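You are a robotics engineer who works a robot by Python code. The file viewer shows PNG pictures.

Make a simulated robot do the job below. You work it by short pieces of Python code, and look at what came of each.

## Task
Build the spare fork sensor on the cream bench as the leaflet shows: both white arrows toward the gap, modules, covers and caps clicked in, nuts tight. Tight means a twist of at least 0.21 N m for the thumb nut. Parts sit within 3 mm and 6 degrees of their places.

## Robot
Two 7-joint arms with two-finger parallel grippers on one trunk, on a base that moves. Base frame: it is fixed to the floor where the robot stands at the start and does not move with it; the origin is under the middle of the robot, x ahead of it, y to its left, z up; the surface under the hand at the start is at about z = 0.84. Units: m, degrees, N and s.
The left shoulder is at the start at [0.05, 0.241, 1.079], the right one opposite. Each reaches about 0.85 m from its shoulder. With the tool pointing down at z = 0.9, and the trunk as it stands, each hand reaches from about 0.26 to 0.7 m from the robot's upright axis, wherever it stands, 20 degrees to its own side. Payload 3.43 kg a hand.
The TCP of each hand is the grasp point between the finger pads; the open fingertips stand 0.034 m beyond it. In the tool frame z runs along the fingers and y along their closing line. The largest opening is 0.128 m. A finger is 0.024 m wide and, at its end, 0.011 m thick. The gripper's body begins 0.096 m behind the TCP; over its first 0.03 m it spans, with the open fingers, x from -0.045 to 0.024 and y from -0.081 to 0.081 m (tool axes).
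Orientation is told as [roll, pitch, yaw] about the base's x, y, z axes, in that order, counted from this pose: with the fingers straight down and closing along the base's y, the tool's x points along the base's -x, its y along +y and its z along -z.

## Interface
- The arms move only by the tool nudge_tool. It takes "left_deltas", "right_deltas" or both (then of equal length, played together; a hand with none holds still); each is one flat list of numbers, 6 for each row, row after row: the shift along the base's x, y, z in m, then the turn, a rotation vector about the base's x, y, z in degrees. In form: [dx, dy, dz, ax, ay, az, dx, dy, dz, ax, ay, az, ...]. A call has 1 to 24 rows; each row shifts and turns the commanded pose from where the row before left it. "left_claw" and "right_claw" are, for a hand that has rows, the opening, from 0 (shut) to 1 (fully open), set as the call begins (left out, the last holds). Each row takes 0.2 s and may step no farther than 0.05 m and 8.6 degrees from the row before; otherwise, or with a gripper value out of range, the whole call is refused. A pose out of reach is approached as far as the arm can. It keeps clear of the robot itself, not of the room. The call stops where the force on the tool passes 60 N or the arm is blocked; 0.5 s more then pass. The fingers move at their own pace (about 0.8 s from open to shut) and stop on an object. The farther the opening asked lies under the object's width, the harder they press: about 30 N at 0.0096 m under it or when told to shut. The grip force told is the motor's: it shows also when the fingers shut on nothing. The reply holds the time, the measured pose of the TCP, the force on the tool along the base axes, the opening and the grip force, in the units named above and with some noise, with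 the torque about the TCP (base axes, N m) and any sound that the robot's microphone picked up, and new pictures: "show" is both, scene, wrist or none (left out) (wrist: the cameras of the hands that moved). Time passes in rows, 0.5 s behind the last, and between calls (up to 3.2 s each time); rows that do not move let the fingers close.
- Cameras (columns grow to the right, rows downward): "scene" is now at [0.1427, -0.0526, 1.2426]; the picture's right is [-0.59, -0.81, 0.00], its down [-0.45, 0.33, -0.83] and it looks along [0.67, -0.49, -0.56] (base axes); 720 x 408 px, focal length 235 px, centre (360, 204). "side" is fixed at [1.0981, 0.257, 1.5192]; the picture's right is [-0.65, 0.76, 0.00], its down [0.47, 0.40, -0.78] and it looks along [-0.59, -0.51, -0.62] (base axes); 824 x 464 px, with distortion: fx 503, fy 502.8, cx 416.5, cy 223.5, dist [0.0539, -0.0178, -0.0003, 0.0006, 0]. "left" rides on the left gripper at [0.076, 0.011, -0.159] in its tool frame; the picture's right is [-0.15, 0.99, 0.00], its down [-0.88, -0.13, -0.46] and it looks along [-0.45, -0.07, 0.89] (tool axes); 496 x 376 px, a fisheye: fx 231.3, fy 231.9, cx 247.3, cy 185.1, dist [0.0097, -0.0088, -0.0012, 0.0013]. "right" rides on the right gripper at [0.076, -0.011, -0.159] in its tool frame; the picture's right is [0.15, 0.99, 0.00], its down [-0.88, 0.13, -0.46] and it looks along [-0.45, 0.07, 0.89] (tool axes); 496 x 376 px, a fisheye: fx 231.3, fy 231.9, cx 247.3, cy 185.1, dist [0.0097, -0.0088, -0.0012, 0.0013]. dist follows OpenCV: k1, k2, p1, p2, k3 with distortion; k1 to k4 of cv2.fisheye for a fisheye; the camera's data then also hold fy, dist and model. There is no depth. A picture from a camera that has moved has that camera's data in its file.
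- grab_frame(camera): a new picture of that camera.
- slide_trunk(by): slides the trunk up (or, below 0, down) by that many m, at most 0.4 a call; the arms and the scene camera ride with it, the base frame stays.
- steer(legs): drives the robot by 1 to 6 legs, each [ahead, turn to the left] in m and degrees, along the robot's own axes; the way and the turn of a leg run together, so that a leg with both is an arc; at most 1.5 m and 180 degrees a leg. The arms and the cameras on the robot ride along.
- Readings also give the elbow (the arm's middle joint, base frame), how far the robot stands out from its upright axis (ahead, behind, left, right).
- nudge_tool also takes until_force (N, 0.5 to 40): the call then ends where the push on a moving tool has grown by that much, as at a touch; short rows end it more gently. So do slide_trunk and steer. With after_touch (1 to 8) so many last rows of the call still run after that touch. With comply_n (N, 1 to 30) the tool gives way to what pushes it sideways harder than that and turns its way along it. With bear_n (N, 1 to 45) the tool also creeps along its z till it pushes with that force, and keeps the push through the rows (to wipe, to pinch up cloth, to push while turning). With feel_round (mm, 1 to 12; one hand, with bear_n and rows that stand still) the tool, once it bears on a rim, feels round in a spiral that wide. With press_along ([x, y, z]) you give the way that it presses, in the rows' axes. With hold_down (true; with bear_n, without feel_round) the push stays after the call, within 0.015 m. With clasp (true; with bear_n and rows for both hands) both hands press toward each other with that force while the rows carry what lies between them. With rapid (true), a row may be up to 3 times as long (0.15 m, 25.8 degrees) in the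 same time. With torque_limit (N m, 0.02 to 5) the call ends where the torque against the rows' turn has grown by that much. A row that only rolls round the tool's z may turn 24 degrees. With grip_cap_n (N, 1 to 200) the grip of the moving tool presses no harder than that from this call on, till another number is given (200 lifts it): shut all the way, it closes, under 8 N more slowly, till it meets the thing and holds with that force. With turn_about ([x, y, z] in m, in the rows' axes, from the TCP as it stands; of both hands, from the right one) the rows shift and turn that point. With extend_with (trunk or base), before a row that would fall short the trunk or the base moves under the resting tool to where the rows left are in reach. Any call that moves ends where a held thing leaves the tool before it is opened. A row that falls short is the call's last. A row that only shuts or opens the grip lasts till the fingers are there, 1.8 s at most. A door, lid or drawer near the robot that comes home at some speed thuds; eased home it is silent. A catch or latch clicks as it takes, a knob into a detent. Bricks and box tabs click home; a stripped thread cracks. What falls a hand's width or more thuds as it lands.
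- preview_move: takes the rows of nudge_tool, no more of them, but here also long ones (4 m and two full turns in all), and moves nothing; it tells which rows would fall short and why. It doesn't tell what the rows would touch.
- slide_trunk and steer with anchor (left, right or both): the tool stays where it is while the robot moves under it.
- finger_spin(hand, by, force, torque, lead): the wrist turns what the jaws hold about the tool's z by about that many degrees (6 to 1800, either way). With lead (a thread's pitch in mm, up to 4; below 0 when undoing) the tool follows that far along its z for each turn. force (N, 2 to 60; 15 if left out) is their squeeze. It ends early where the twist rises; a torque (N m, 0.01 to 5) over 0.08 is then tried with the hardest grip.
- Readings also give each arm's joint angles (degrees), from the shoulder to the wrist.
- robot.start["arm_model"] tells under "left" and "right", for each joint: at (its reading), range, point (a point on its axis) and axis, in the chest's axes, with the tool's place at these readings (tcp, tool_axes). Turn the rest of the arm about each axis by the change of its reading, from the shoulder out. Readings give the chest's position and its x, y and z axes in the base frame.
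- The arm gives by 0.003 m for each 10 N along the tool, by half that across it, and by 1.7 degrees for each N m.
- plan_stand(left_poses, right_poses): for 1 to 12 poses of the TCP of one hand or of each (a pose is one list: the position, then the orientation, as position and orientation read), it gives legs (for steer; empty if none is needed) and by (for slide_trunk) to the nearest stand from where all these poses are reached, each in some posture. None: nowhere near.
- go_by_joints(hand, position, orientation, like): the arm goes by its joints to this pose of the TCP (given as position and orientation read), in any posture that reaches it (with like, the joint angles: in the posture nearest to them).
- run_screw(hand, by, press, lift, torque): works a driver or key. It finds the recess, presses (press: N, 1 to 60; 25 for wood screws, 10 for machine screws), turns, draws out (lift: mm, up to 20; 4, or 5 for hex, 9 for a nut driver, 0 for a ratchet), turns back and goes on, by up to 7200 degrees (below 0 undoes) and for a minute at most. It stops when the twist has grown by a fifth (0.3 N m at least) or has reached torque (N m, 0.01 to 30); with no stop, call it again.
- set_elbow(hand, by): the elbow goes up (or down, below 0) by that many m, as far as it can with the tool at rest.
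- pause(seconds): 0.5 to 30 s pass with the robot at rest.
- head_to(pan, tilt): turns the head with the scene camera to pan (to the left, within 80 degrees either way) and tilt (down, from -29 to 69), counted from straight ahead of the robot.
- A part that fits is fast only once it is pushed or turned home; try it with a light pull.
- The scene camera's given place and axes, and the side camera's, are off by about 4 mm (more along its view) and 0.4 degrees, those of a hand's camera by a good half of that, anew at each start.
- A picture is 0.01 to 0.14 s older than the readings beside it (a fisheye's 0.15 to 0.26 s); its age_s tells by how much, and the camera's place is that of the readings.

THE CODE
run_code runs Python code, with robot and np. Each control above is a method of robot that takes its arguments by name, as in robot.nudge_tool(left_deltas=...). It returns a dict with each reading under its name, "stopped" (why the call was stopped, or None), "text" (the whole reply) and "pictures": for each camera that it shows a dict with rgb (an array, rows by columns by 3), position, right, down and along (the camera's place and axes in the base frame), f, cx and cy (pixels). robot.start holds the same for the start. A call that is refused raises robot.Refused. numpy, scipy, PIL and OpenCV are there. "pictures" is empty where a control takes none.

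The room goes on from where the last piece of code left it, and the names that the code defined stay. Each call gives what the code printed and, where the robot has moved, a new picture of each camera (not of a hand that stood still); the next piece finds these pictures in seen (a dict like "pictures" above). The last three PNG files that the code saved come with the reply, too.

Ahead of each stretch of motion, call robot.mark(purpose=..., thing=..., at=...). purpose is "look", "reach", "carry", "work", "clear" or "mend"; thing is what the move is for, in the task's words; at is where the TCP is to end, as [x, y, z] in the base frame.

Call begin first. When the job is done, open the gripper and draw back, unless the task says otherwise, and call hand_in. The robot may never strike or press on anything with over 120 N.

Request:
begin()

```text
The code runs in /workdir/runs/start0.
clock: 0.0
left_position: [0.3889, 0.2072, 1.1309]
left_orientation: [-0.1, 0.0, 0.2]
left_wrist_force: [-0.4, 1.0, -0.3]
left_ft_torque: [0.02, 0.0, -0.02]
left_width: 0.1279
left_finger_force: 0.0
left_joint angles: [127.3, 41.6, -85.9, 94.0, -57.7, 115.2, -119.1]
left_elbow: [0.2443, 0.4315, 1.2272]
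right_position: [0.4064, -0.1709, 1.133]
right_orientation: [0.0, 0.0, 0.0]
right_wrist_force: [0.3, 0.3, 0.2]
right_ft_torque: [-0.02, 0.01, -0.01]
right_width: 0.128
right_finger_force: 0.1
right_joint angles: [124.7, 34.6, -83.5, 88.6, -59.5, 115.2, -117.3]
right_elbow: [0.2679, -0.3968, 1.2316]
trunk travel left (down, up): [-0.25, 0.151]
robot x, y, heading: [-0.0019, 0.0009, 0.2]
stands out: [0.452, 0.28, 0.496, 0.466]
chest position: [-0.0005, -0.0003, 1.0782]
chest axes: [[1.0, 0.0, 0.0], [0.0, 1.0, 0.0], [0.0, 0.0, 1.0]]
head pan, tilt: [-35.9, 33.7]
at 0 s; pictures: scene, right, left, side
```

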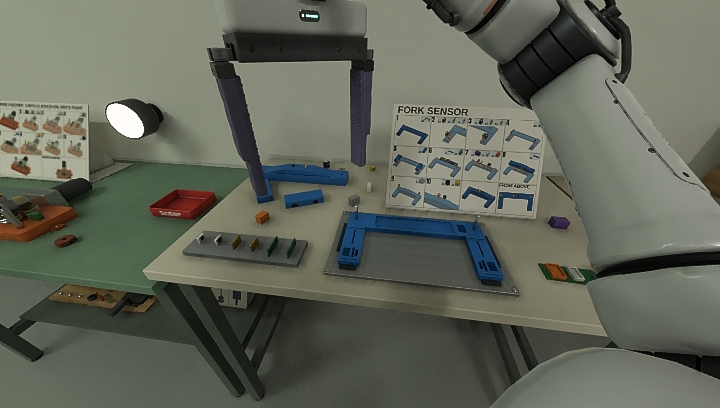

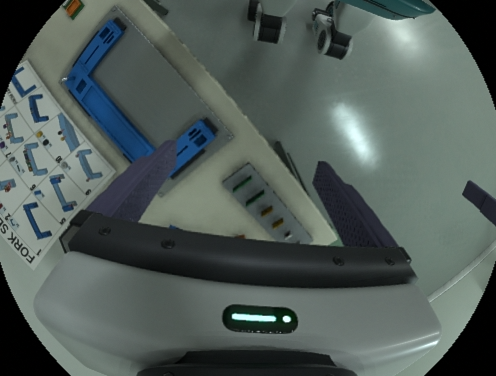

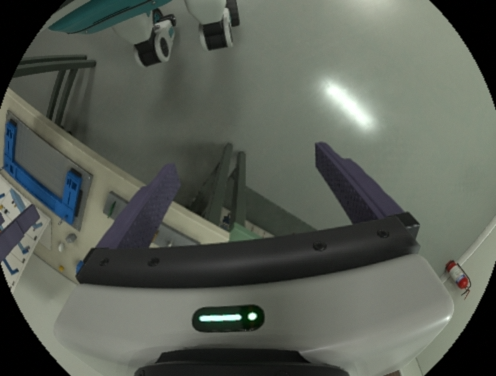

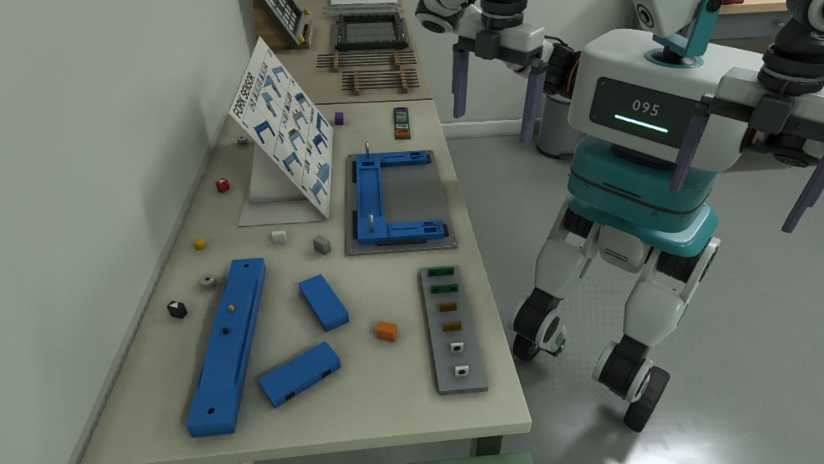

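```python
from PIL import Image
import cv2, os
print(robot.start.keys())
for k,v in robot.start['pictures'].items():
    print(k,{a:(b if a!='rgb' else b.shape) for a,b in v.items()})
print(robot.start['arm_model'])
def crop(pic,box,s,name):
    im=Image.fromarray(pic['rgb'] if isinstance(pic,dict) else pic).crop(box)
    im=im.resize((int(im.width*s),int(im.height*s)),Image.BICUBIC); im.save(name); return im
P=robot.start['pictures']
crop(P['scene'],(380,95,555,225),7,'a.png')
crop(P['side'],(150,130,510,450),3.5,'b.png')
crop(P['scene'],(170,140,610,310),3,'c.png')
print(os.listdir('.'))
```

```text
dict_keys(['stopped', 'text', 'clock', 'left_position', 'left_orientation', 'left_wrist_force', 'left_ft_torque', 'left_width', 'left_finger_force', 'left_joint angles', 'left_elbow', 'right_position', 'right_orientation', 'right_wrist_force', 'right_ft_torque', 'right_width', 'right_finger_force', 'right_joint angles', 'right_elbow', 'trunk travel left (down, up)', 'robot x, y, heading', 'stands out', 'chest position', 'chest axes', 'head pan, tilt', 'pictures', 'arm_model'])
scene {'position': array([ 0.1427, -0.0526,  1.2426]), 'right': array([-0.5865, -0.8099,  0.    ]), 'down': array([-0.4496,  0.3256, -0.8317]), 'along': array([ 0.6736, -0.4878, -0.5552]), 'f': 235.0, 'cx': 360.0, 'cy': 204.0, 'age_s': 0.021, 'rgb': (408, 720, 3)}
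right {'position': array([ 0.3317, -0.1831,  1.2932]), 'right': array([-1.473e-01,  9.891e-01,  1.000e-04]), 'down': array([0.8807, 0.1311, 0.4552]), 'along': array([ 0.4503,  0.0672, -0.8903]), 'f': 231.3, 'cx': 247.3, 'cy': 185.1, 'fy': 231.9, 'dist': array([ 0.0097, -0.0088, -0.0012,  0.0013]), 'model': 'fisheye', 'age_s': 0.217, 'rgb': (376, 496, 3)}
left {'position': array([0.3126, 0.219 , 1.2895]), 'right': array([ 0.1437,  0.9897, -0.001 ]), 'down': array([ 0.8806, -0.1274,  0.4565]), 'along': array([ 0.4516, -0.0665, -0.8898]), 'f': 231.3, 'cx': 247.3, 'cy': 185.1, 'fy': 231.9, 'dist': array([ 0.0097, -0.0088, -0.0012,  0.0013]), 'model': 'fisheye', 'age_s': 0.222, 'rgb': (376, 496, 3)}
side {'position': array([1.0981, 0.257 , 1.5192]), 'right': array([-0.6524,  0.7579,  0.    ]), 'down': array([ 0.4701,  0.4047, -0.7844]), 'along': array([-0.5945, -0.5117, -0.6203]), 'f': 503.0, 'cx': 416.5, 'cy': 223.5, 'fy': 502.8, 'dist': array([ 0.0539, -0.0178, -0.0003,  0.0006,  0.    ]), 'model': 'radial', 'age_s': 0.032, 'rgb': (464, 824, 3)}
{'left': {'at': [127.3, 41.64, -85.87, 93.98, -57.66, 115.16, -119.09], 'range': [[-66.0, 170.0], [-23.0, 147.0], [-147.0, 147.0], [2.0, 144.0], [-164.0, 164.0], [-115.0, 115.0], [-172.0, 172.0]], 'point': [[0.05, 0.1768, 0.0], [0.05, 0.2412, 0.0], [0.1053, 0.3029, 0.0421], [0.244, 0.4322, 0.1496], [0.2989, 0.3686, 0.2002], [0.3889, 0.2075, 0.2871], [0.3889, 0.2075, 0.2321]], 'axis': [[0.0, -1.0, 0.0], [-0.6059, 0.0, 0.7955], [-0.5945, -0.6644, -0.4528], [0.6424, -0.0538, -0.7645], [-0.4412, 0.7897, -0.4263], [0.8731, 0.4876, -0.0003], [-0.0003, 0.0013, 1.0]], 'slides': [False, False, False, False, False, False, False], 'tcp': [0.3889, 0.2072, 0.0511], 'tool_axes': [[-1.0, -0.0016, -0.0003], [-0.0016, 1.0, -0.0013], [0.0003, -0.0013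, -1.0]]}, 'right': {'at': [124.7, 34.63, -83.51, 88.64, -59.53, 115.16, -117.31], 'range': [[-66.0, 170.0], [-23.0, 147.0], [-147.0, 147.0], [2.0, 144.0], [-164.0, 164.0], [-115.0, 115.0], [-172.0, 172.0]], 'point': [[0.05, -0.1767, 0.0], [0.05, -0.2411, 0.0], [0.1129, -0.294, 0.0436], [0.2677, -0.401, 0.1535], [0.3209, -0.3356, 0.2035], [0.4058, -0.1716, 0.2903], [0.4058, -0.1716, 0.2353]], 'axis': [[0.0, -1.0, 0.0], [0.5693, 0.0, -0.8221], [0.6764, -0.5683, 0.4685], [-0.6185, -0.0929, 0.7803], [0.4159, 0.8038, 0.4254], [-0.8883, 0.4593, 0.0004], [-0.0003, 0.0004, -1.0]], 'slides': [False, False, False, False, False, False, False], 'tcp': [0.4057, -0.1715, 0.0543], 'tool_axes': [[-1.0, 0.0006, 0.0003], [0.0006, 1.0, 0.0004], [-0.0003, 0.0004, -1.0]]}}
['now.json', '.link', '.new', 'a.png', '.mark', 'c.png', '.shown', 'printed.txt', 'pics', 'b.png']
at 0 s; pictures: a.png, b.png, c.png
```

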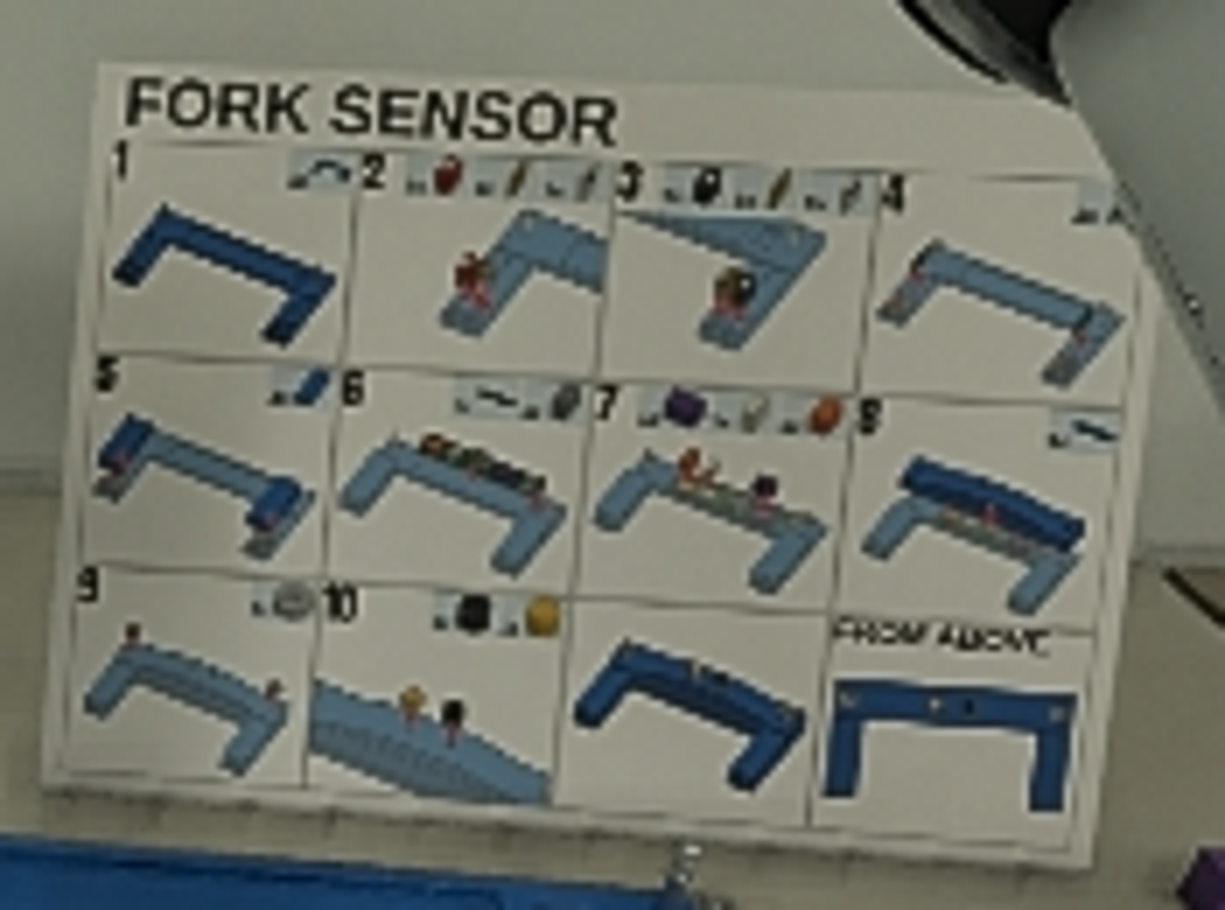

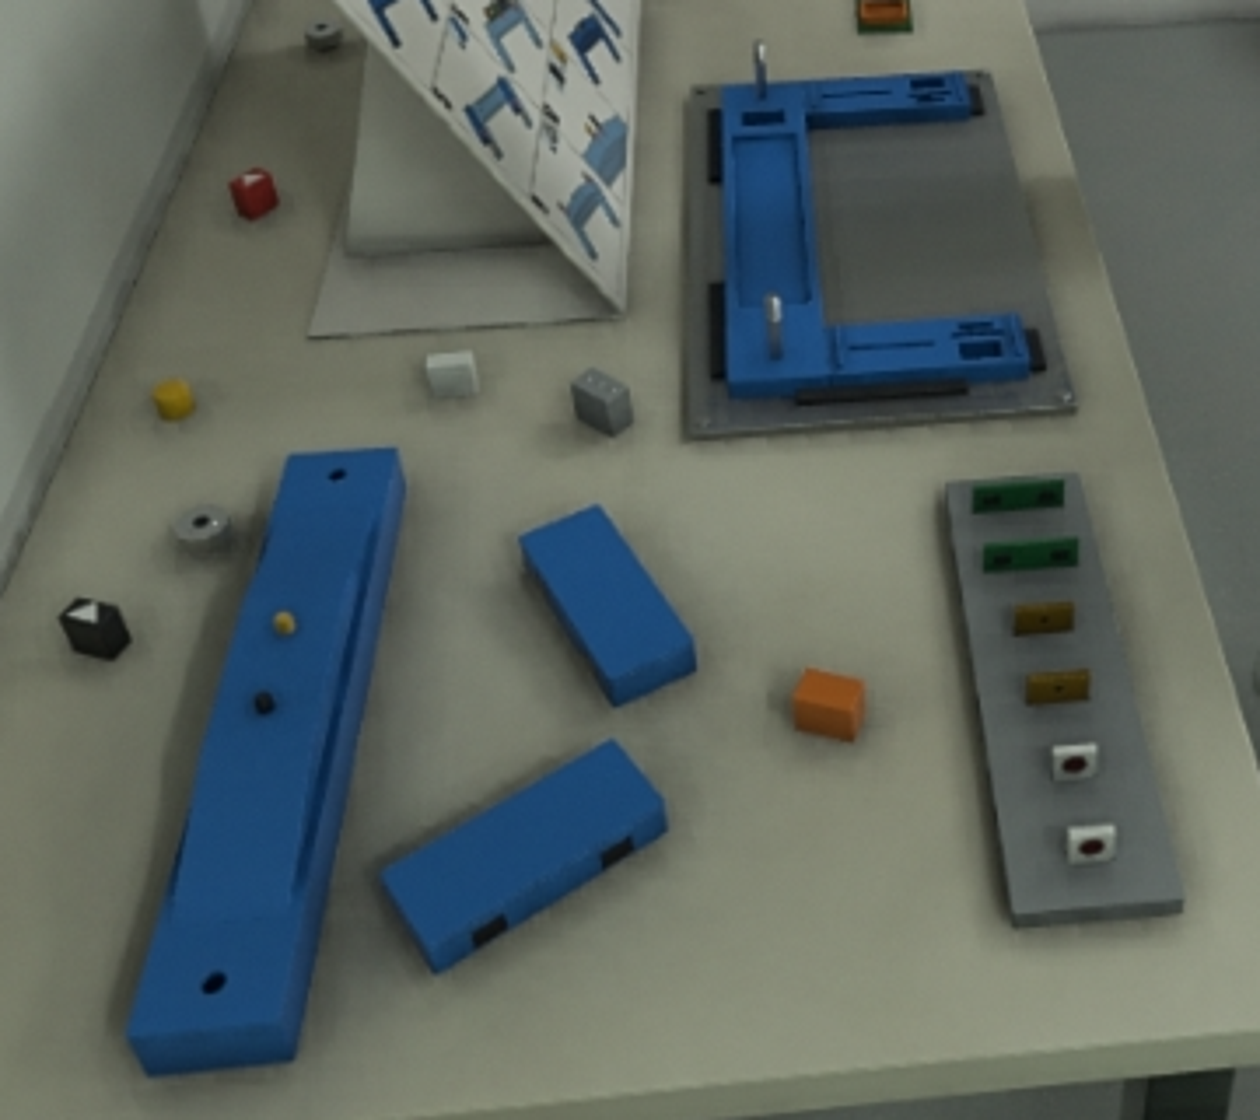

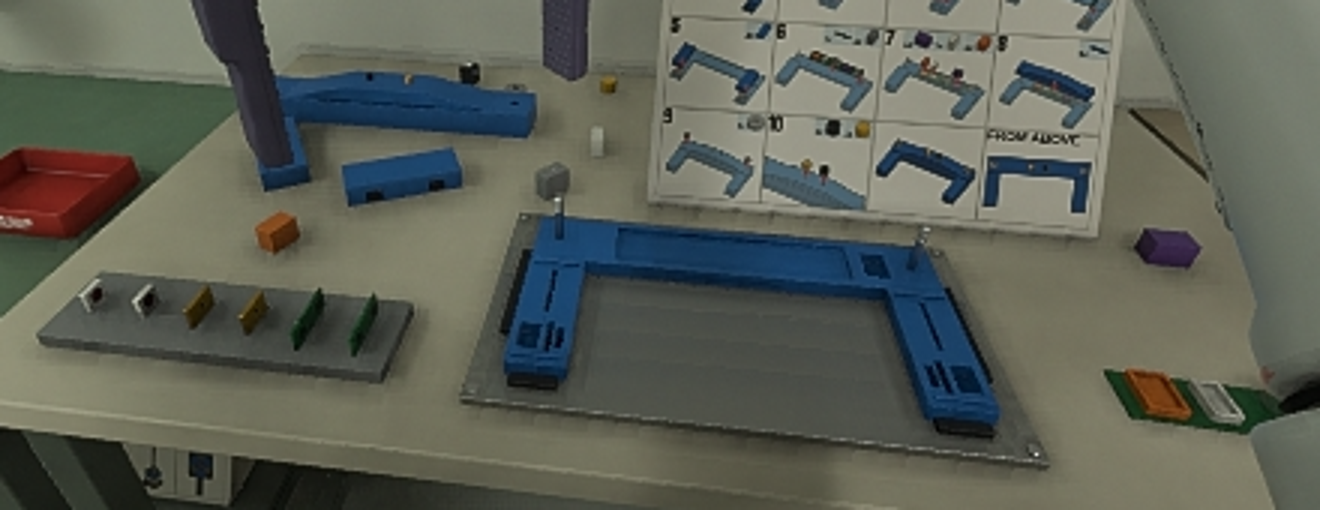

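```python
def Rcam(p): 
    R=np.stack([p['right'],p['down'],p['along']],0).astype(float)
    u,s,vt=np.linalg.svd(R); return u@vt
def ray(p,uv):
    uv=np.array(uv,float).reshape(-1,1,2)
    K=np.array([[p['f'],0,p['cx']],[0,p.get('fy',p['f']),p['cy']],[0,0,1]])
    m=p.get('model')
    if m=='fisheye': n=cv2.fisheye.undistortPoints(uv,K,np.array(p['dist'],float))
    elif m: n=cv2.undistortPoints(uv,K,np.array(p['dist'],float))
    else: n=cv2.undistortPoints(uv,K,None)
    n=n.reshape(-1,2); d=np.c_[n,np.ones(len(n))]@Rcam(p)
    return d/np.linalg.norm(d,axis=1,keepdims=True)
def onz(p,uv,z):
    d=ray(p,uv); t=(z-p['position'][2])/d[:,2]
    r=p['position']+d*t[:,None]
    return r[0] if len(r)==1 else r
def proj(p,X):
    X=np.array(X,float).reshape(-1,3); c=(X-p['position'])@Rcam(p).T
    fx=p['f'];fy=p.get('fy',fx);m=p.get('model')
    if m=='fisheye':
        r=np.hypot(c[:,0],c[:,1]); th=np.arctan2(r,c[:,2]); k=p['dist']
        td=th*(1+k[0]*th**2+k[1]*th**4+k[2]*th**6+k[3]*th**8); s=td/np.maximum(r,1e-12)
        x=c[:,0]*s;y=c[:,1]*s
    else:
        x=c[:,0]/c[:,2];y=c[:,1]/c[:,2]
        if m:
            k1,k2,p1,p2,k3=p['dist'];r2=x*x+y*y;q=1+k1*r2+k2*r2**2+k3*r2**3
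            x,y=x*q+2*p1*x*y+p2*(r2+2*x*x),y*q+p1*(r2+2*y*y)+2*p2*x*y
    r=np.c_[x*fx+p['cx'],y*fy+p['cy']]
    return r[0] if len(r)==1 else r
def tri(obs):
    A=np.zeros((3,3));b=np.zeros(3)
    for p,uv in obs:
        d=ray(p,uv)[0];M=np.eye(3)-np.outer(d,d);A+=M;b+=M@p['position']
    X=np.linalg.solve(A,b)
    return X,[np.round(proj(p,X)-uv,2) for p,uv in obs]
def grab(cam,n=8):
    ps=[robot.grab_frame(camera=cam)['pictures'][cam] for i in range(n)]
    p=dict(ps[-1]); p['rgbf']=np.mean([q['rgb'].astype(float) for q in ps],0); p['rgb']=np.clip(p['rgbf']+.5,0,255).astype(np.uint8)
    for k in('position','right','down','along'): p[k]=np.mean([q[k] for q in ps],0)
    return p
r=robot.grab_frame(camera='side'); print(r.keys(), r['text'])
S0=grab('side',12); C0=grab('scene',12); R0=grab('right',12)
print(S0['position'],C0['position'],R0['position'])
side_pts={'bench near-left corner':(531,425),'bench far':(431,100),'red':(222,186),'nut2':(242,142),'yellow':(199,245),'nut1':(208,282),'black':(177,312),'white':(279,238),'gray':(322,247),'orange':(387,333),'purple':(339,121),'pcb':(402,123),'plateNL':(456,247),'plateNR':(433,151),'plateFL':(345,254),'plateFR':(347,155),'rack0':(488,389),'rack1':(458,267),'coverA':(324,305),'coverB':(300,377),'big':(228,350),'leaf base':(238,226),'leaf foot':(329,219),'wall':(80,463),'wall2':(219,145)}
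for k,v in side_pts.items(): print(k,np.round(onz(S0,v,0.84),3))
crop(C0,(380,95,555,225),7,'a.png')
crop(S0,(210,20,460,260),5,'b.png')
crop(R0,(0,0,320,280),4,'c.png')
```

```text
dict_keys(['stopped', 'text', 'taken', 'pictures']) taken
[1.0981 0.257  1.5192] [ 0.1427 -0.0526  1.2426] [ 0.3317 -0.1831  1.2932]
bench near-left corner [0.693 0.125 0.84 ]
bench far [-0.057 -0.677  0.84 ]
red [ 0.641 -0.749  0.84 ]
nut2 [ 0.486 -0.895  0.84 ]
yellow [ 0.792 -0.595  0.84 ]
nut1 [ 0.838 -0.485  0.84 ]
black [ 0.914 -0.459  0.84 ]
white [ 0.672 -0.489  0.84 ]
gray [ 0.633 -0.4    0.84 ]
orange [ 0.708 -0.145  0.84 ]
purple [ 0.229 -0.79   0.84 ]
pcb [ 0.118 -0.642  0.84 ]
plateNL [ 0.453 -0.191  0.84 ]
plateNR [ 0.183 -0.473  0.84 ]
plateFL [ 0.617 -0.348  0.84 ]
plateFR [ 0.346 -0.631  0.84 ]
rack0 [0.685 0.046 0.84 ]
rack1 [ 0.498 -0.152  0.84 ]
coverA [ 0.736 -0.275  0.84 ]
coverB [ 0.859 -0.189  0.84 ]
big [ 0.902 -0.319  0.84 ]
leaf base [ 0.704 -0.589  0.84 ]
leaf foot [ 0.561 -0.46   0.84 ]
wall [ 1.132 -0.307  0.84 ]
wall2 [ 0.536 -0.927  0.84 ]
at 0 s; pictures: a.png, b.png, c.png
```

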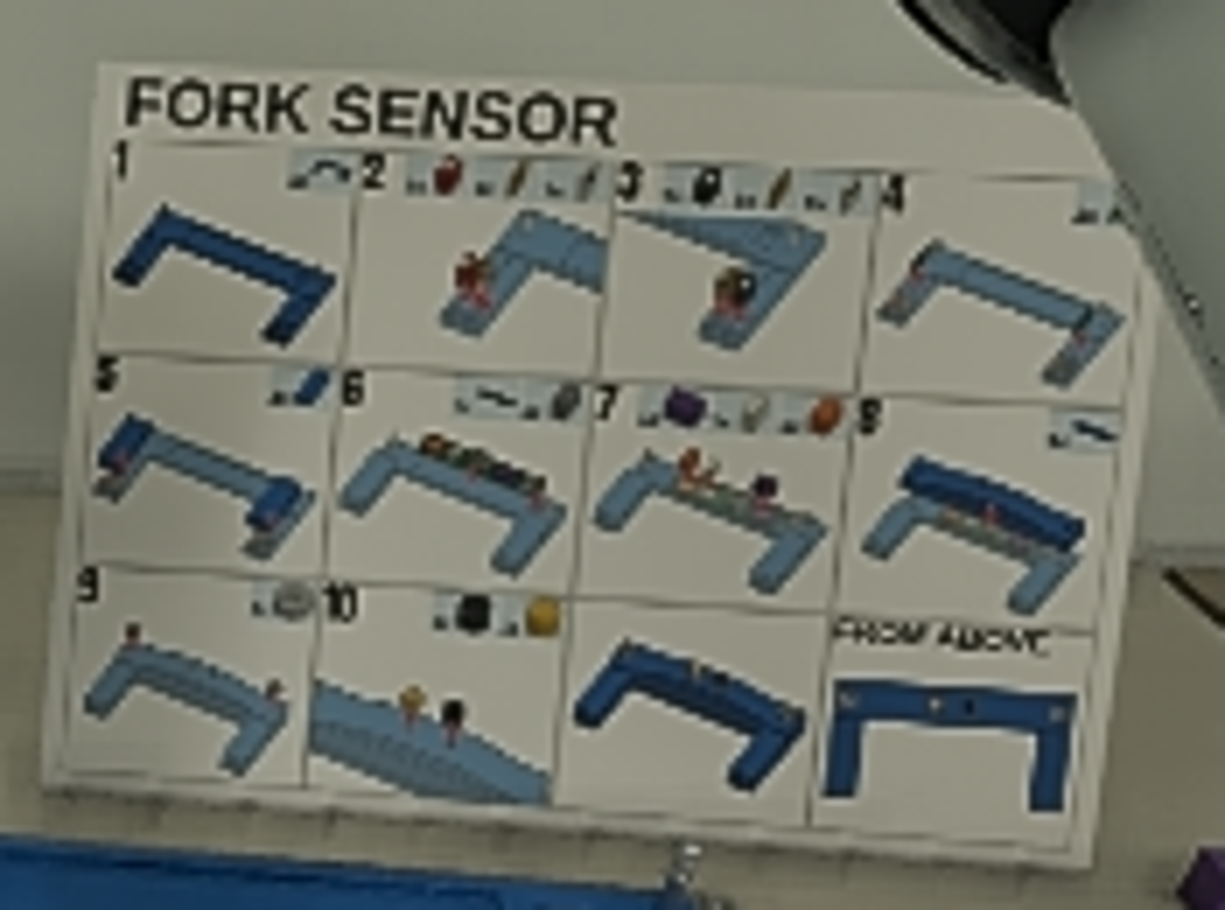

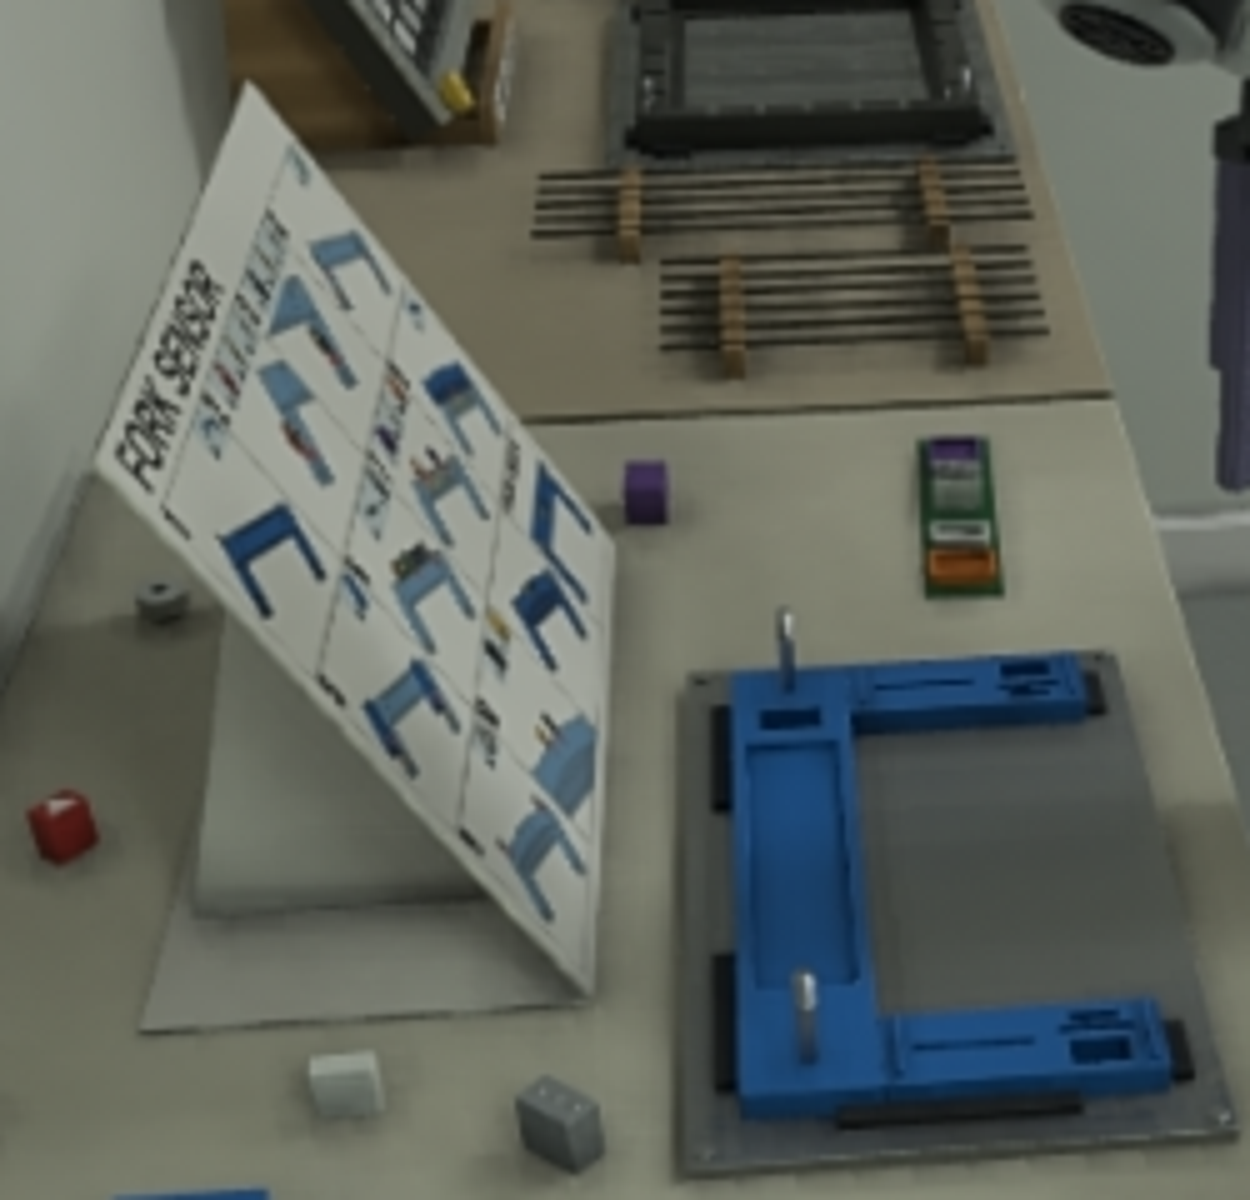

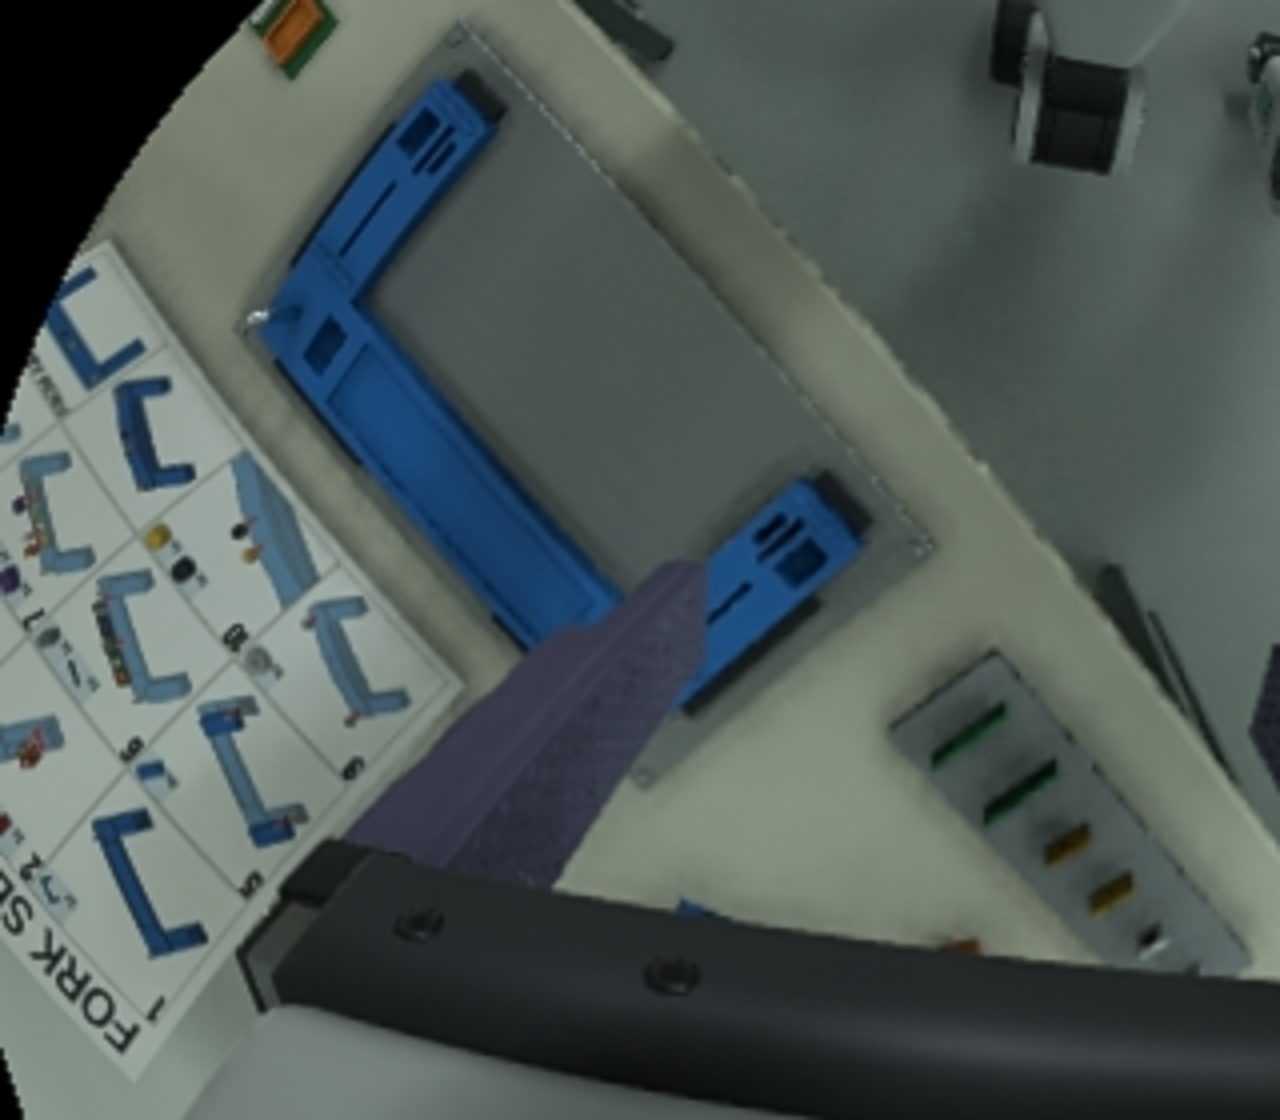

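```python
from PIL import ImageDraw
from scipy.spatial.transform import Rotation as Rot
np.set_printoptions(precision=4,suppress=True,linewidth=160)
TH=np.radians(-43.6)
def Rz(a): return np.array([[np.cos(a),-np.sin(a),0],[np.sin(a),np.cos(a),0],[0,0,1]])
RB=Rz(TH)
def toB(X): return np.array(X)@RB
def toW(X): return np.array(X)@RB.T
for n,a,b in [('TL',(393.8,103.4),(228.9,113.1)),('BL',(385.2,206.6),(328.1,218.9)),('BR',(535.2,218.2),(332.5,128.5)),
              ('plateNL',(170+461/3-.5,140+398/3-.5),(150+1075/3.5-.5,130+405/3.5-.5)),('plateNR',(170+1049/3-.5,140+462/3-.5),(210+1113/5-.5,20+651/5-.5)),
              ('studL',(170+559/3-.5,140+200/3-.5),(210+804/5-.5,20+975/5-.5)),('studR',(170+925/3-.5,140+230/3-.5),(210+786/5-.5,20+612/5-.5)),
              ('corner',(143.5,270.5),(531,423))]:
    X,e=tri([(C0,a),(S0,b)]); print(n,toB(X),e)
def ortho(p,z,xr,yr,res=0.0005,grid=0.01,name=None,gain=1.0,lab=2):
    # picture: up = +X(bench), left = +Y(bench)
    xs=np.arange(xr[1],xr[0],-res)-res/2; ys=np.arange(yr[1],yr[0],-res)-res/2
    XX,YY=np.meshgrid(xs,ys,indexing='ij'); W=toW(np.stack([XX,YY,np.full_like(XX,z)],-1).reshape(-1,3))
    uv=proj(p,W).reshape(len(xs),len(ys),2).astype(np.float32)
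    src=p.get('rgbf',p['rgb']).astype(np.float32)
    im=cv2.remap(src,uv[...,0],uv[...,1],cv2.INTER_CUBIC)
    im=Image.fromarray(np.clip(im*gain,0,255).astype(np.uint8))
    if grid:
        d=ImageDraw.Draw(im,'RGBA')
        for i in range(int(np.ceil(xr[0]/grid)),int(np.floor(xr[1]/grid))+1):
            r=(xr[1]-i*grid)/res; d.line([(0,r),(im.width,r)],fill=(255,255,0,50 if i%lab else 90))
            if i%lab==0:d.text((2,r),'%.3f'%(i*grid),fill=(255,255,255,255))
        for i in range(int(np.ceil(yr[0]/grid)),int(np.floor(yr[1]/grid))+1):
            c=(yr[1]-i*grid)/res; d.line([(c,0),(c,im.height)],fill=(255,255,0,50 if i%lab else 90))
            if i%lab==0:d.text((c+1,2),'%.3f'%(i*grid),fill=(255,255,255,255))
    if name: im.save(name)
    return im
ortho(S0,0.84,(0.38,1.08),(-0.6,0.62),0.0008,0.05,'a.png',1.2)
crop(S0,(480,0,824,464),2.5,'b.png')
crop(C0,(0,80,720,408),2,'c.png')
```

```text
TL [0.8748 0.0615 1.1048] [array([-0.35,  0.76]), array([-0.39, -1.22])]
BL [0.7235 0.0631 0.8471] [array([ 0.06, -0.1 ]), array([0.09, 0.13])]
BR [ 0.7265 -0.3564  0.8451] [array([ 0.33, -0.4 ]), array([0.18, 0.46])]
plateNL [0.459  0.1808 0.8493] [array([ 0.44, -0.54]), array([0.54, 0.43])]
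plateNR [ 0.4613 -0.2081  0.8471] [array([ 0.5, -0.7]), array([0.33, 0.54])]
studL [0.6299 0.1363 0.9064] [array([ 0.35, -0.51]), array([0.47, 0.64])]
studR [ 0.6306 -0.1619  0.9045] [array([ 0.54, -0.75]), array([0.38, 0.82])]
corner [0.4156 0.5676 0.8428] [array([ 0.1 , -0.05]), array([0.12, 0.05])]
at 0 s; pictures: a.png, b.png, c.png
```

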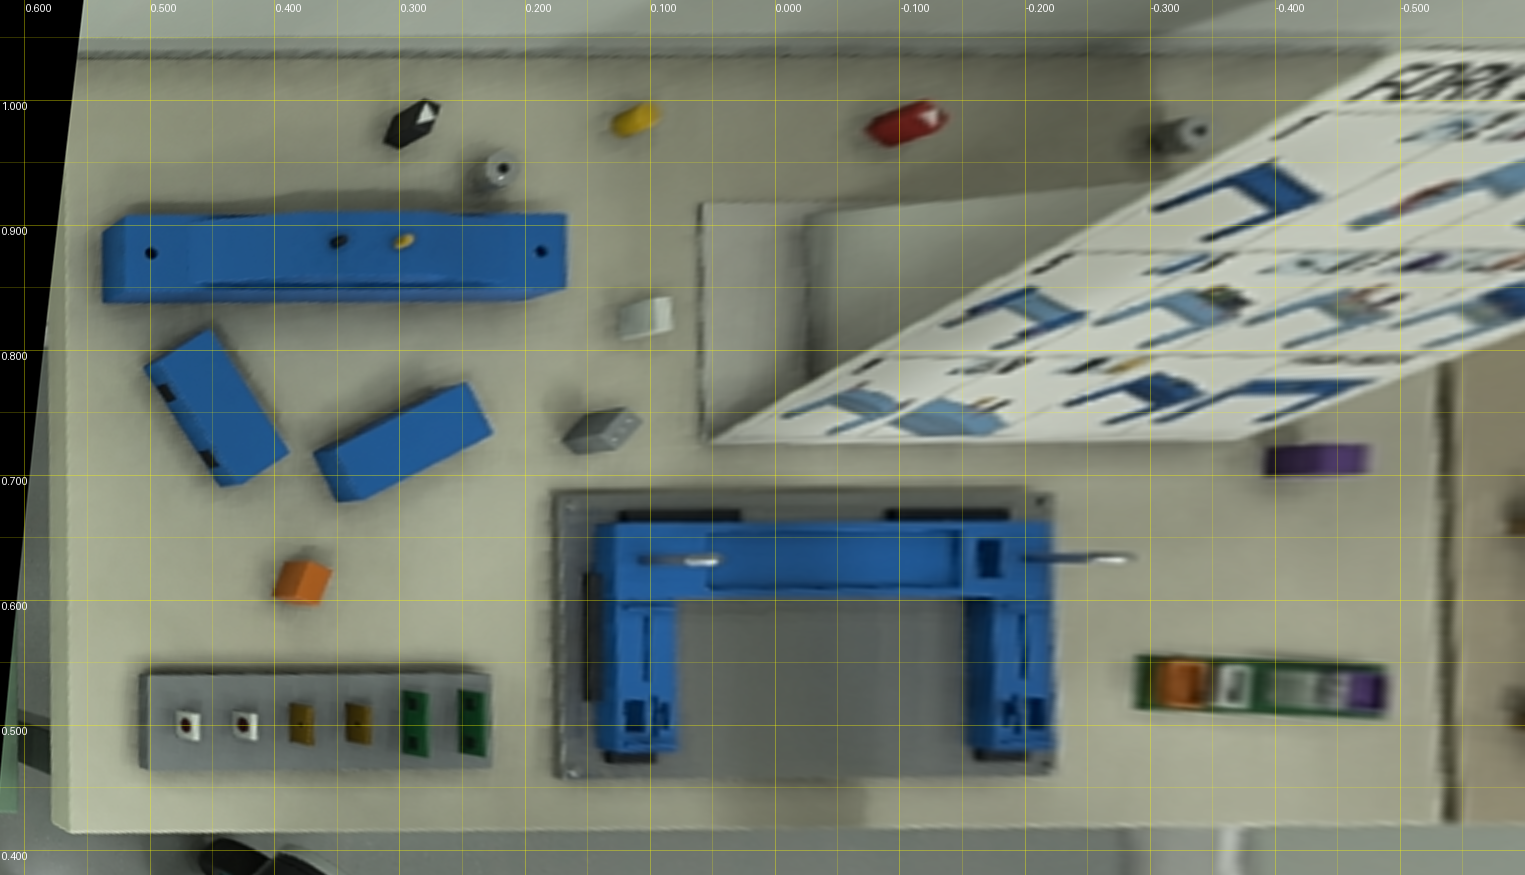

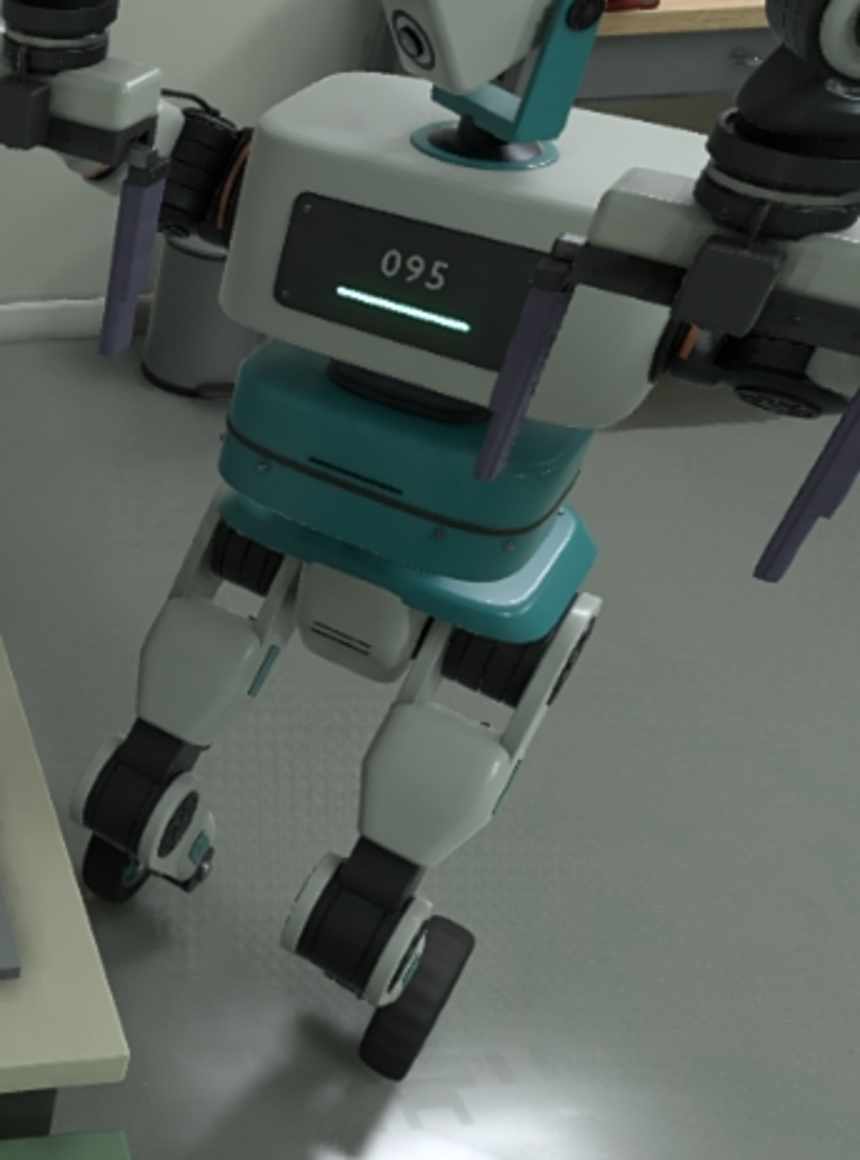

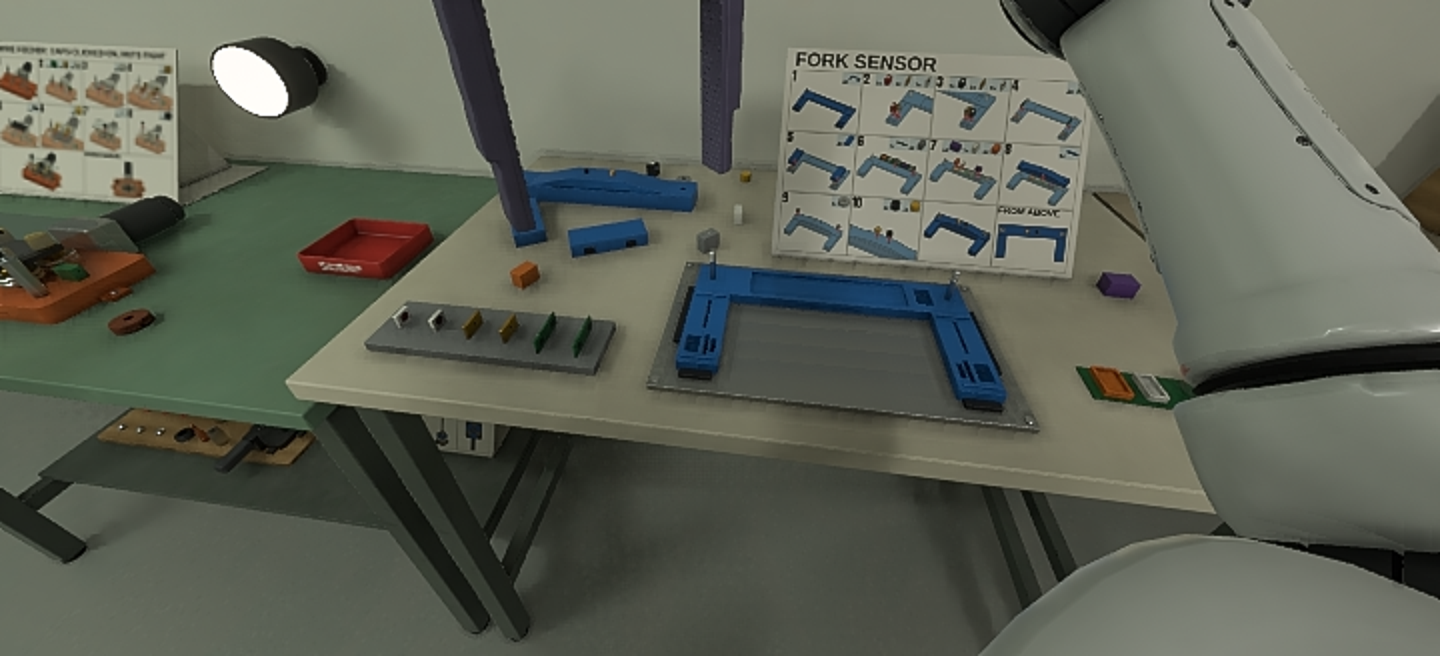

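```python
def onplane(p,uv,P0,n):
    d=ray(p,uv)[0]; t=np.dot(np.array(P0)-p['position'],n)/np.dot(d,n); return p['position']+d*t
def sym(p,a,b):
    from scipy.optimize import least_squares
    f=lambda v: np.r_[proj(p,[v[0],-v[1],v[2]])-a,proj(p,[v[0],v[1],v[2]])-b]
    s=least_squares(f,[0.1,0.05,0.9]); return s.x,s.fun
cv=lambda x,y:np.array([480+x/2.5-.5,y/2.5-.5])
print('bar',sym(S0,cv(338,290),cv(468,328)))
print('waist slot',sym(S0,cv(310,459),cv(402,492)))
print('hip slot',sym(S0,cv(314,623),cv(370,645)))
print('waist screws',sym(S0,cv(262,468),cv(438,535)))
print('knee',sym(S0,cv(125,790),cv(350,935)))
print('thigh top',sym(S0,cv(205,605),cv(445,712)))
print('thigh low',sym(S0,cv(170,735),cv(390,850)))
AM=robot.start['arm_model']
def fk(h,q,chest=np.zeros(3),Rc=np.eye(3),full=False):
    m=AM[h]; R=np.eye(3); t=np.zeros(3); pts=[];axs=[]
    for i in range(7):
        a=np.array(m['axis'][i]);a/=np.linalg.norm(a);p=np.array(m['point'][i])
        pts.append(R@p+t);axs.append(R@a)
        Ri=Rot.from_rotvec(a*np.radians(q[i]-m['at'][i])).as_matrix()
        t=R@(p-Ri@p)+t; R=R@Ri
    tcp=R@np.array(m['tcp'])+t; A=np.array(m['tool_axes']).T; u,s,vt=np.linalg.svd(A); Rt=R@(u@vt)
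    if full: return chest+Rc@tcp,Rc@Rt,np.array(pts)@Rc.T+chest,np.array(axs)@Rc.T
    return chest+Rc@tcp,Rc@Rt
R_DOWN=np.diag([-1.,1,-1])
def rpy2R(o): return Rot.from_euler('xyz',o,degrees=True).as_matrix()@R_DOWN
def R2rpy(R): return Rot.from_matrix(R@R_DOWN.T).as_euler('xyz',degrees=True)
def drawbox(d,p,T,R,lo,hi,box,s,col):
    import itertools
    C=np.array(list(itertools.product(*zip(lo,hi)))); uv=(proj(p,C@R.T+T)+.5-box[:2])*s
    for i in range(8):
        for j in range(i):
            if bin(i^j).count('1')==1: d.line([tuple(uv[i]),tuple(uv[j])],fill=col)
st=robot.start
box=np.array([400,0,824,240]); im=crop(S0,tuple(box),4,'a.png'); im=Image.fromarray(np.clip(np.array(im)*1.5,0,255).astype(np.uint8)); d=ImageDraw.Draw(im)
for h in('left','right'):
    T=np.array(st[h+'_position']);R=rpy2R(st[h+'_orientation'])
    drawbox(d,S0,T,R,(-.045,-.081,-.126),(.024,.081,-.096),box,4,'yellow')
    drawbox(d,S0,T,R,(-.012,-.075,-.096),(.012,.075,.034),box,4,'cyan')
    drawbox(d,S0,T,R,(-.04,-.04,-.236),(.04,.04,-.18),box,4,'red')
im.save('a.png')
L0=grab('left',8)
crop(L0,(0,0,496,376),2.5,'b.png')
crop(C0,(190,0,720,260),3,'c.png')
```

```text
bar (array([0.1325, 0.0506, 1.0578]), array([ 0.0344, -0.1152, -0.0323,  0.1091]))
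waist slot (array([0.1158, 0.0406, 0.892 ]), array([ 0.1039, -0.2761, -0.0995,  0.2653]))
hip slot (array([-0.0168,  0.03  ,  0.6178]), array([ 0.2309, -0.5158, -0.2251,  0.5034]))
waist screws (array([0.1182, 0.0792, 0.8666]), array([ 0.0891, -0.2289, -0.082 ,  0.2121]))
knee (array([0.1435, 0.1372, 0.394 ]), array([-1.3973,  2.4262,  1.2549, -2.1762]))
thigh top (array([0.0474, 0.127 , 0.6313]), array([ 0.3102, -0.6702, -0.2779,  0.6026]))
thigh low (array([0.0549, 0.1299, 0.4321]), array([ 0.1927, -0.3616, -0.1742,  0.327 ]))
at 0 s; pictures: a.png, b.png, c.png
```

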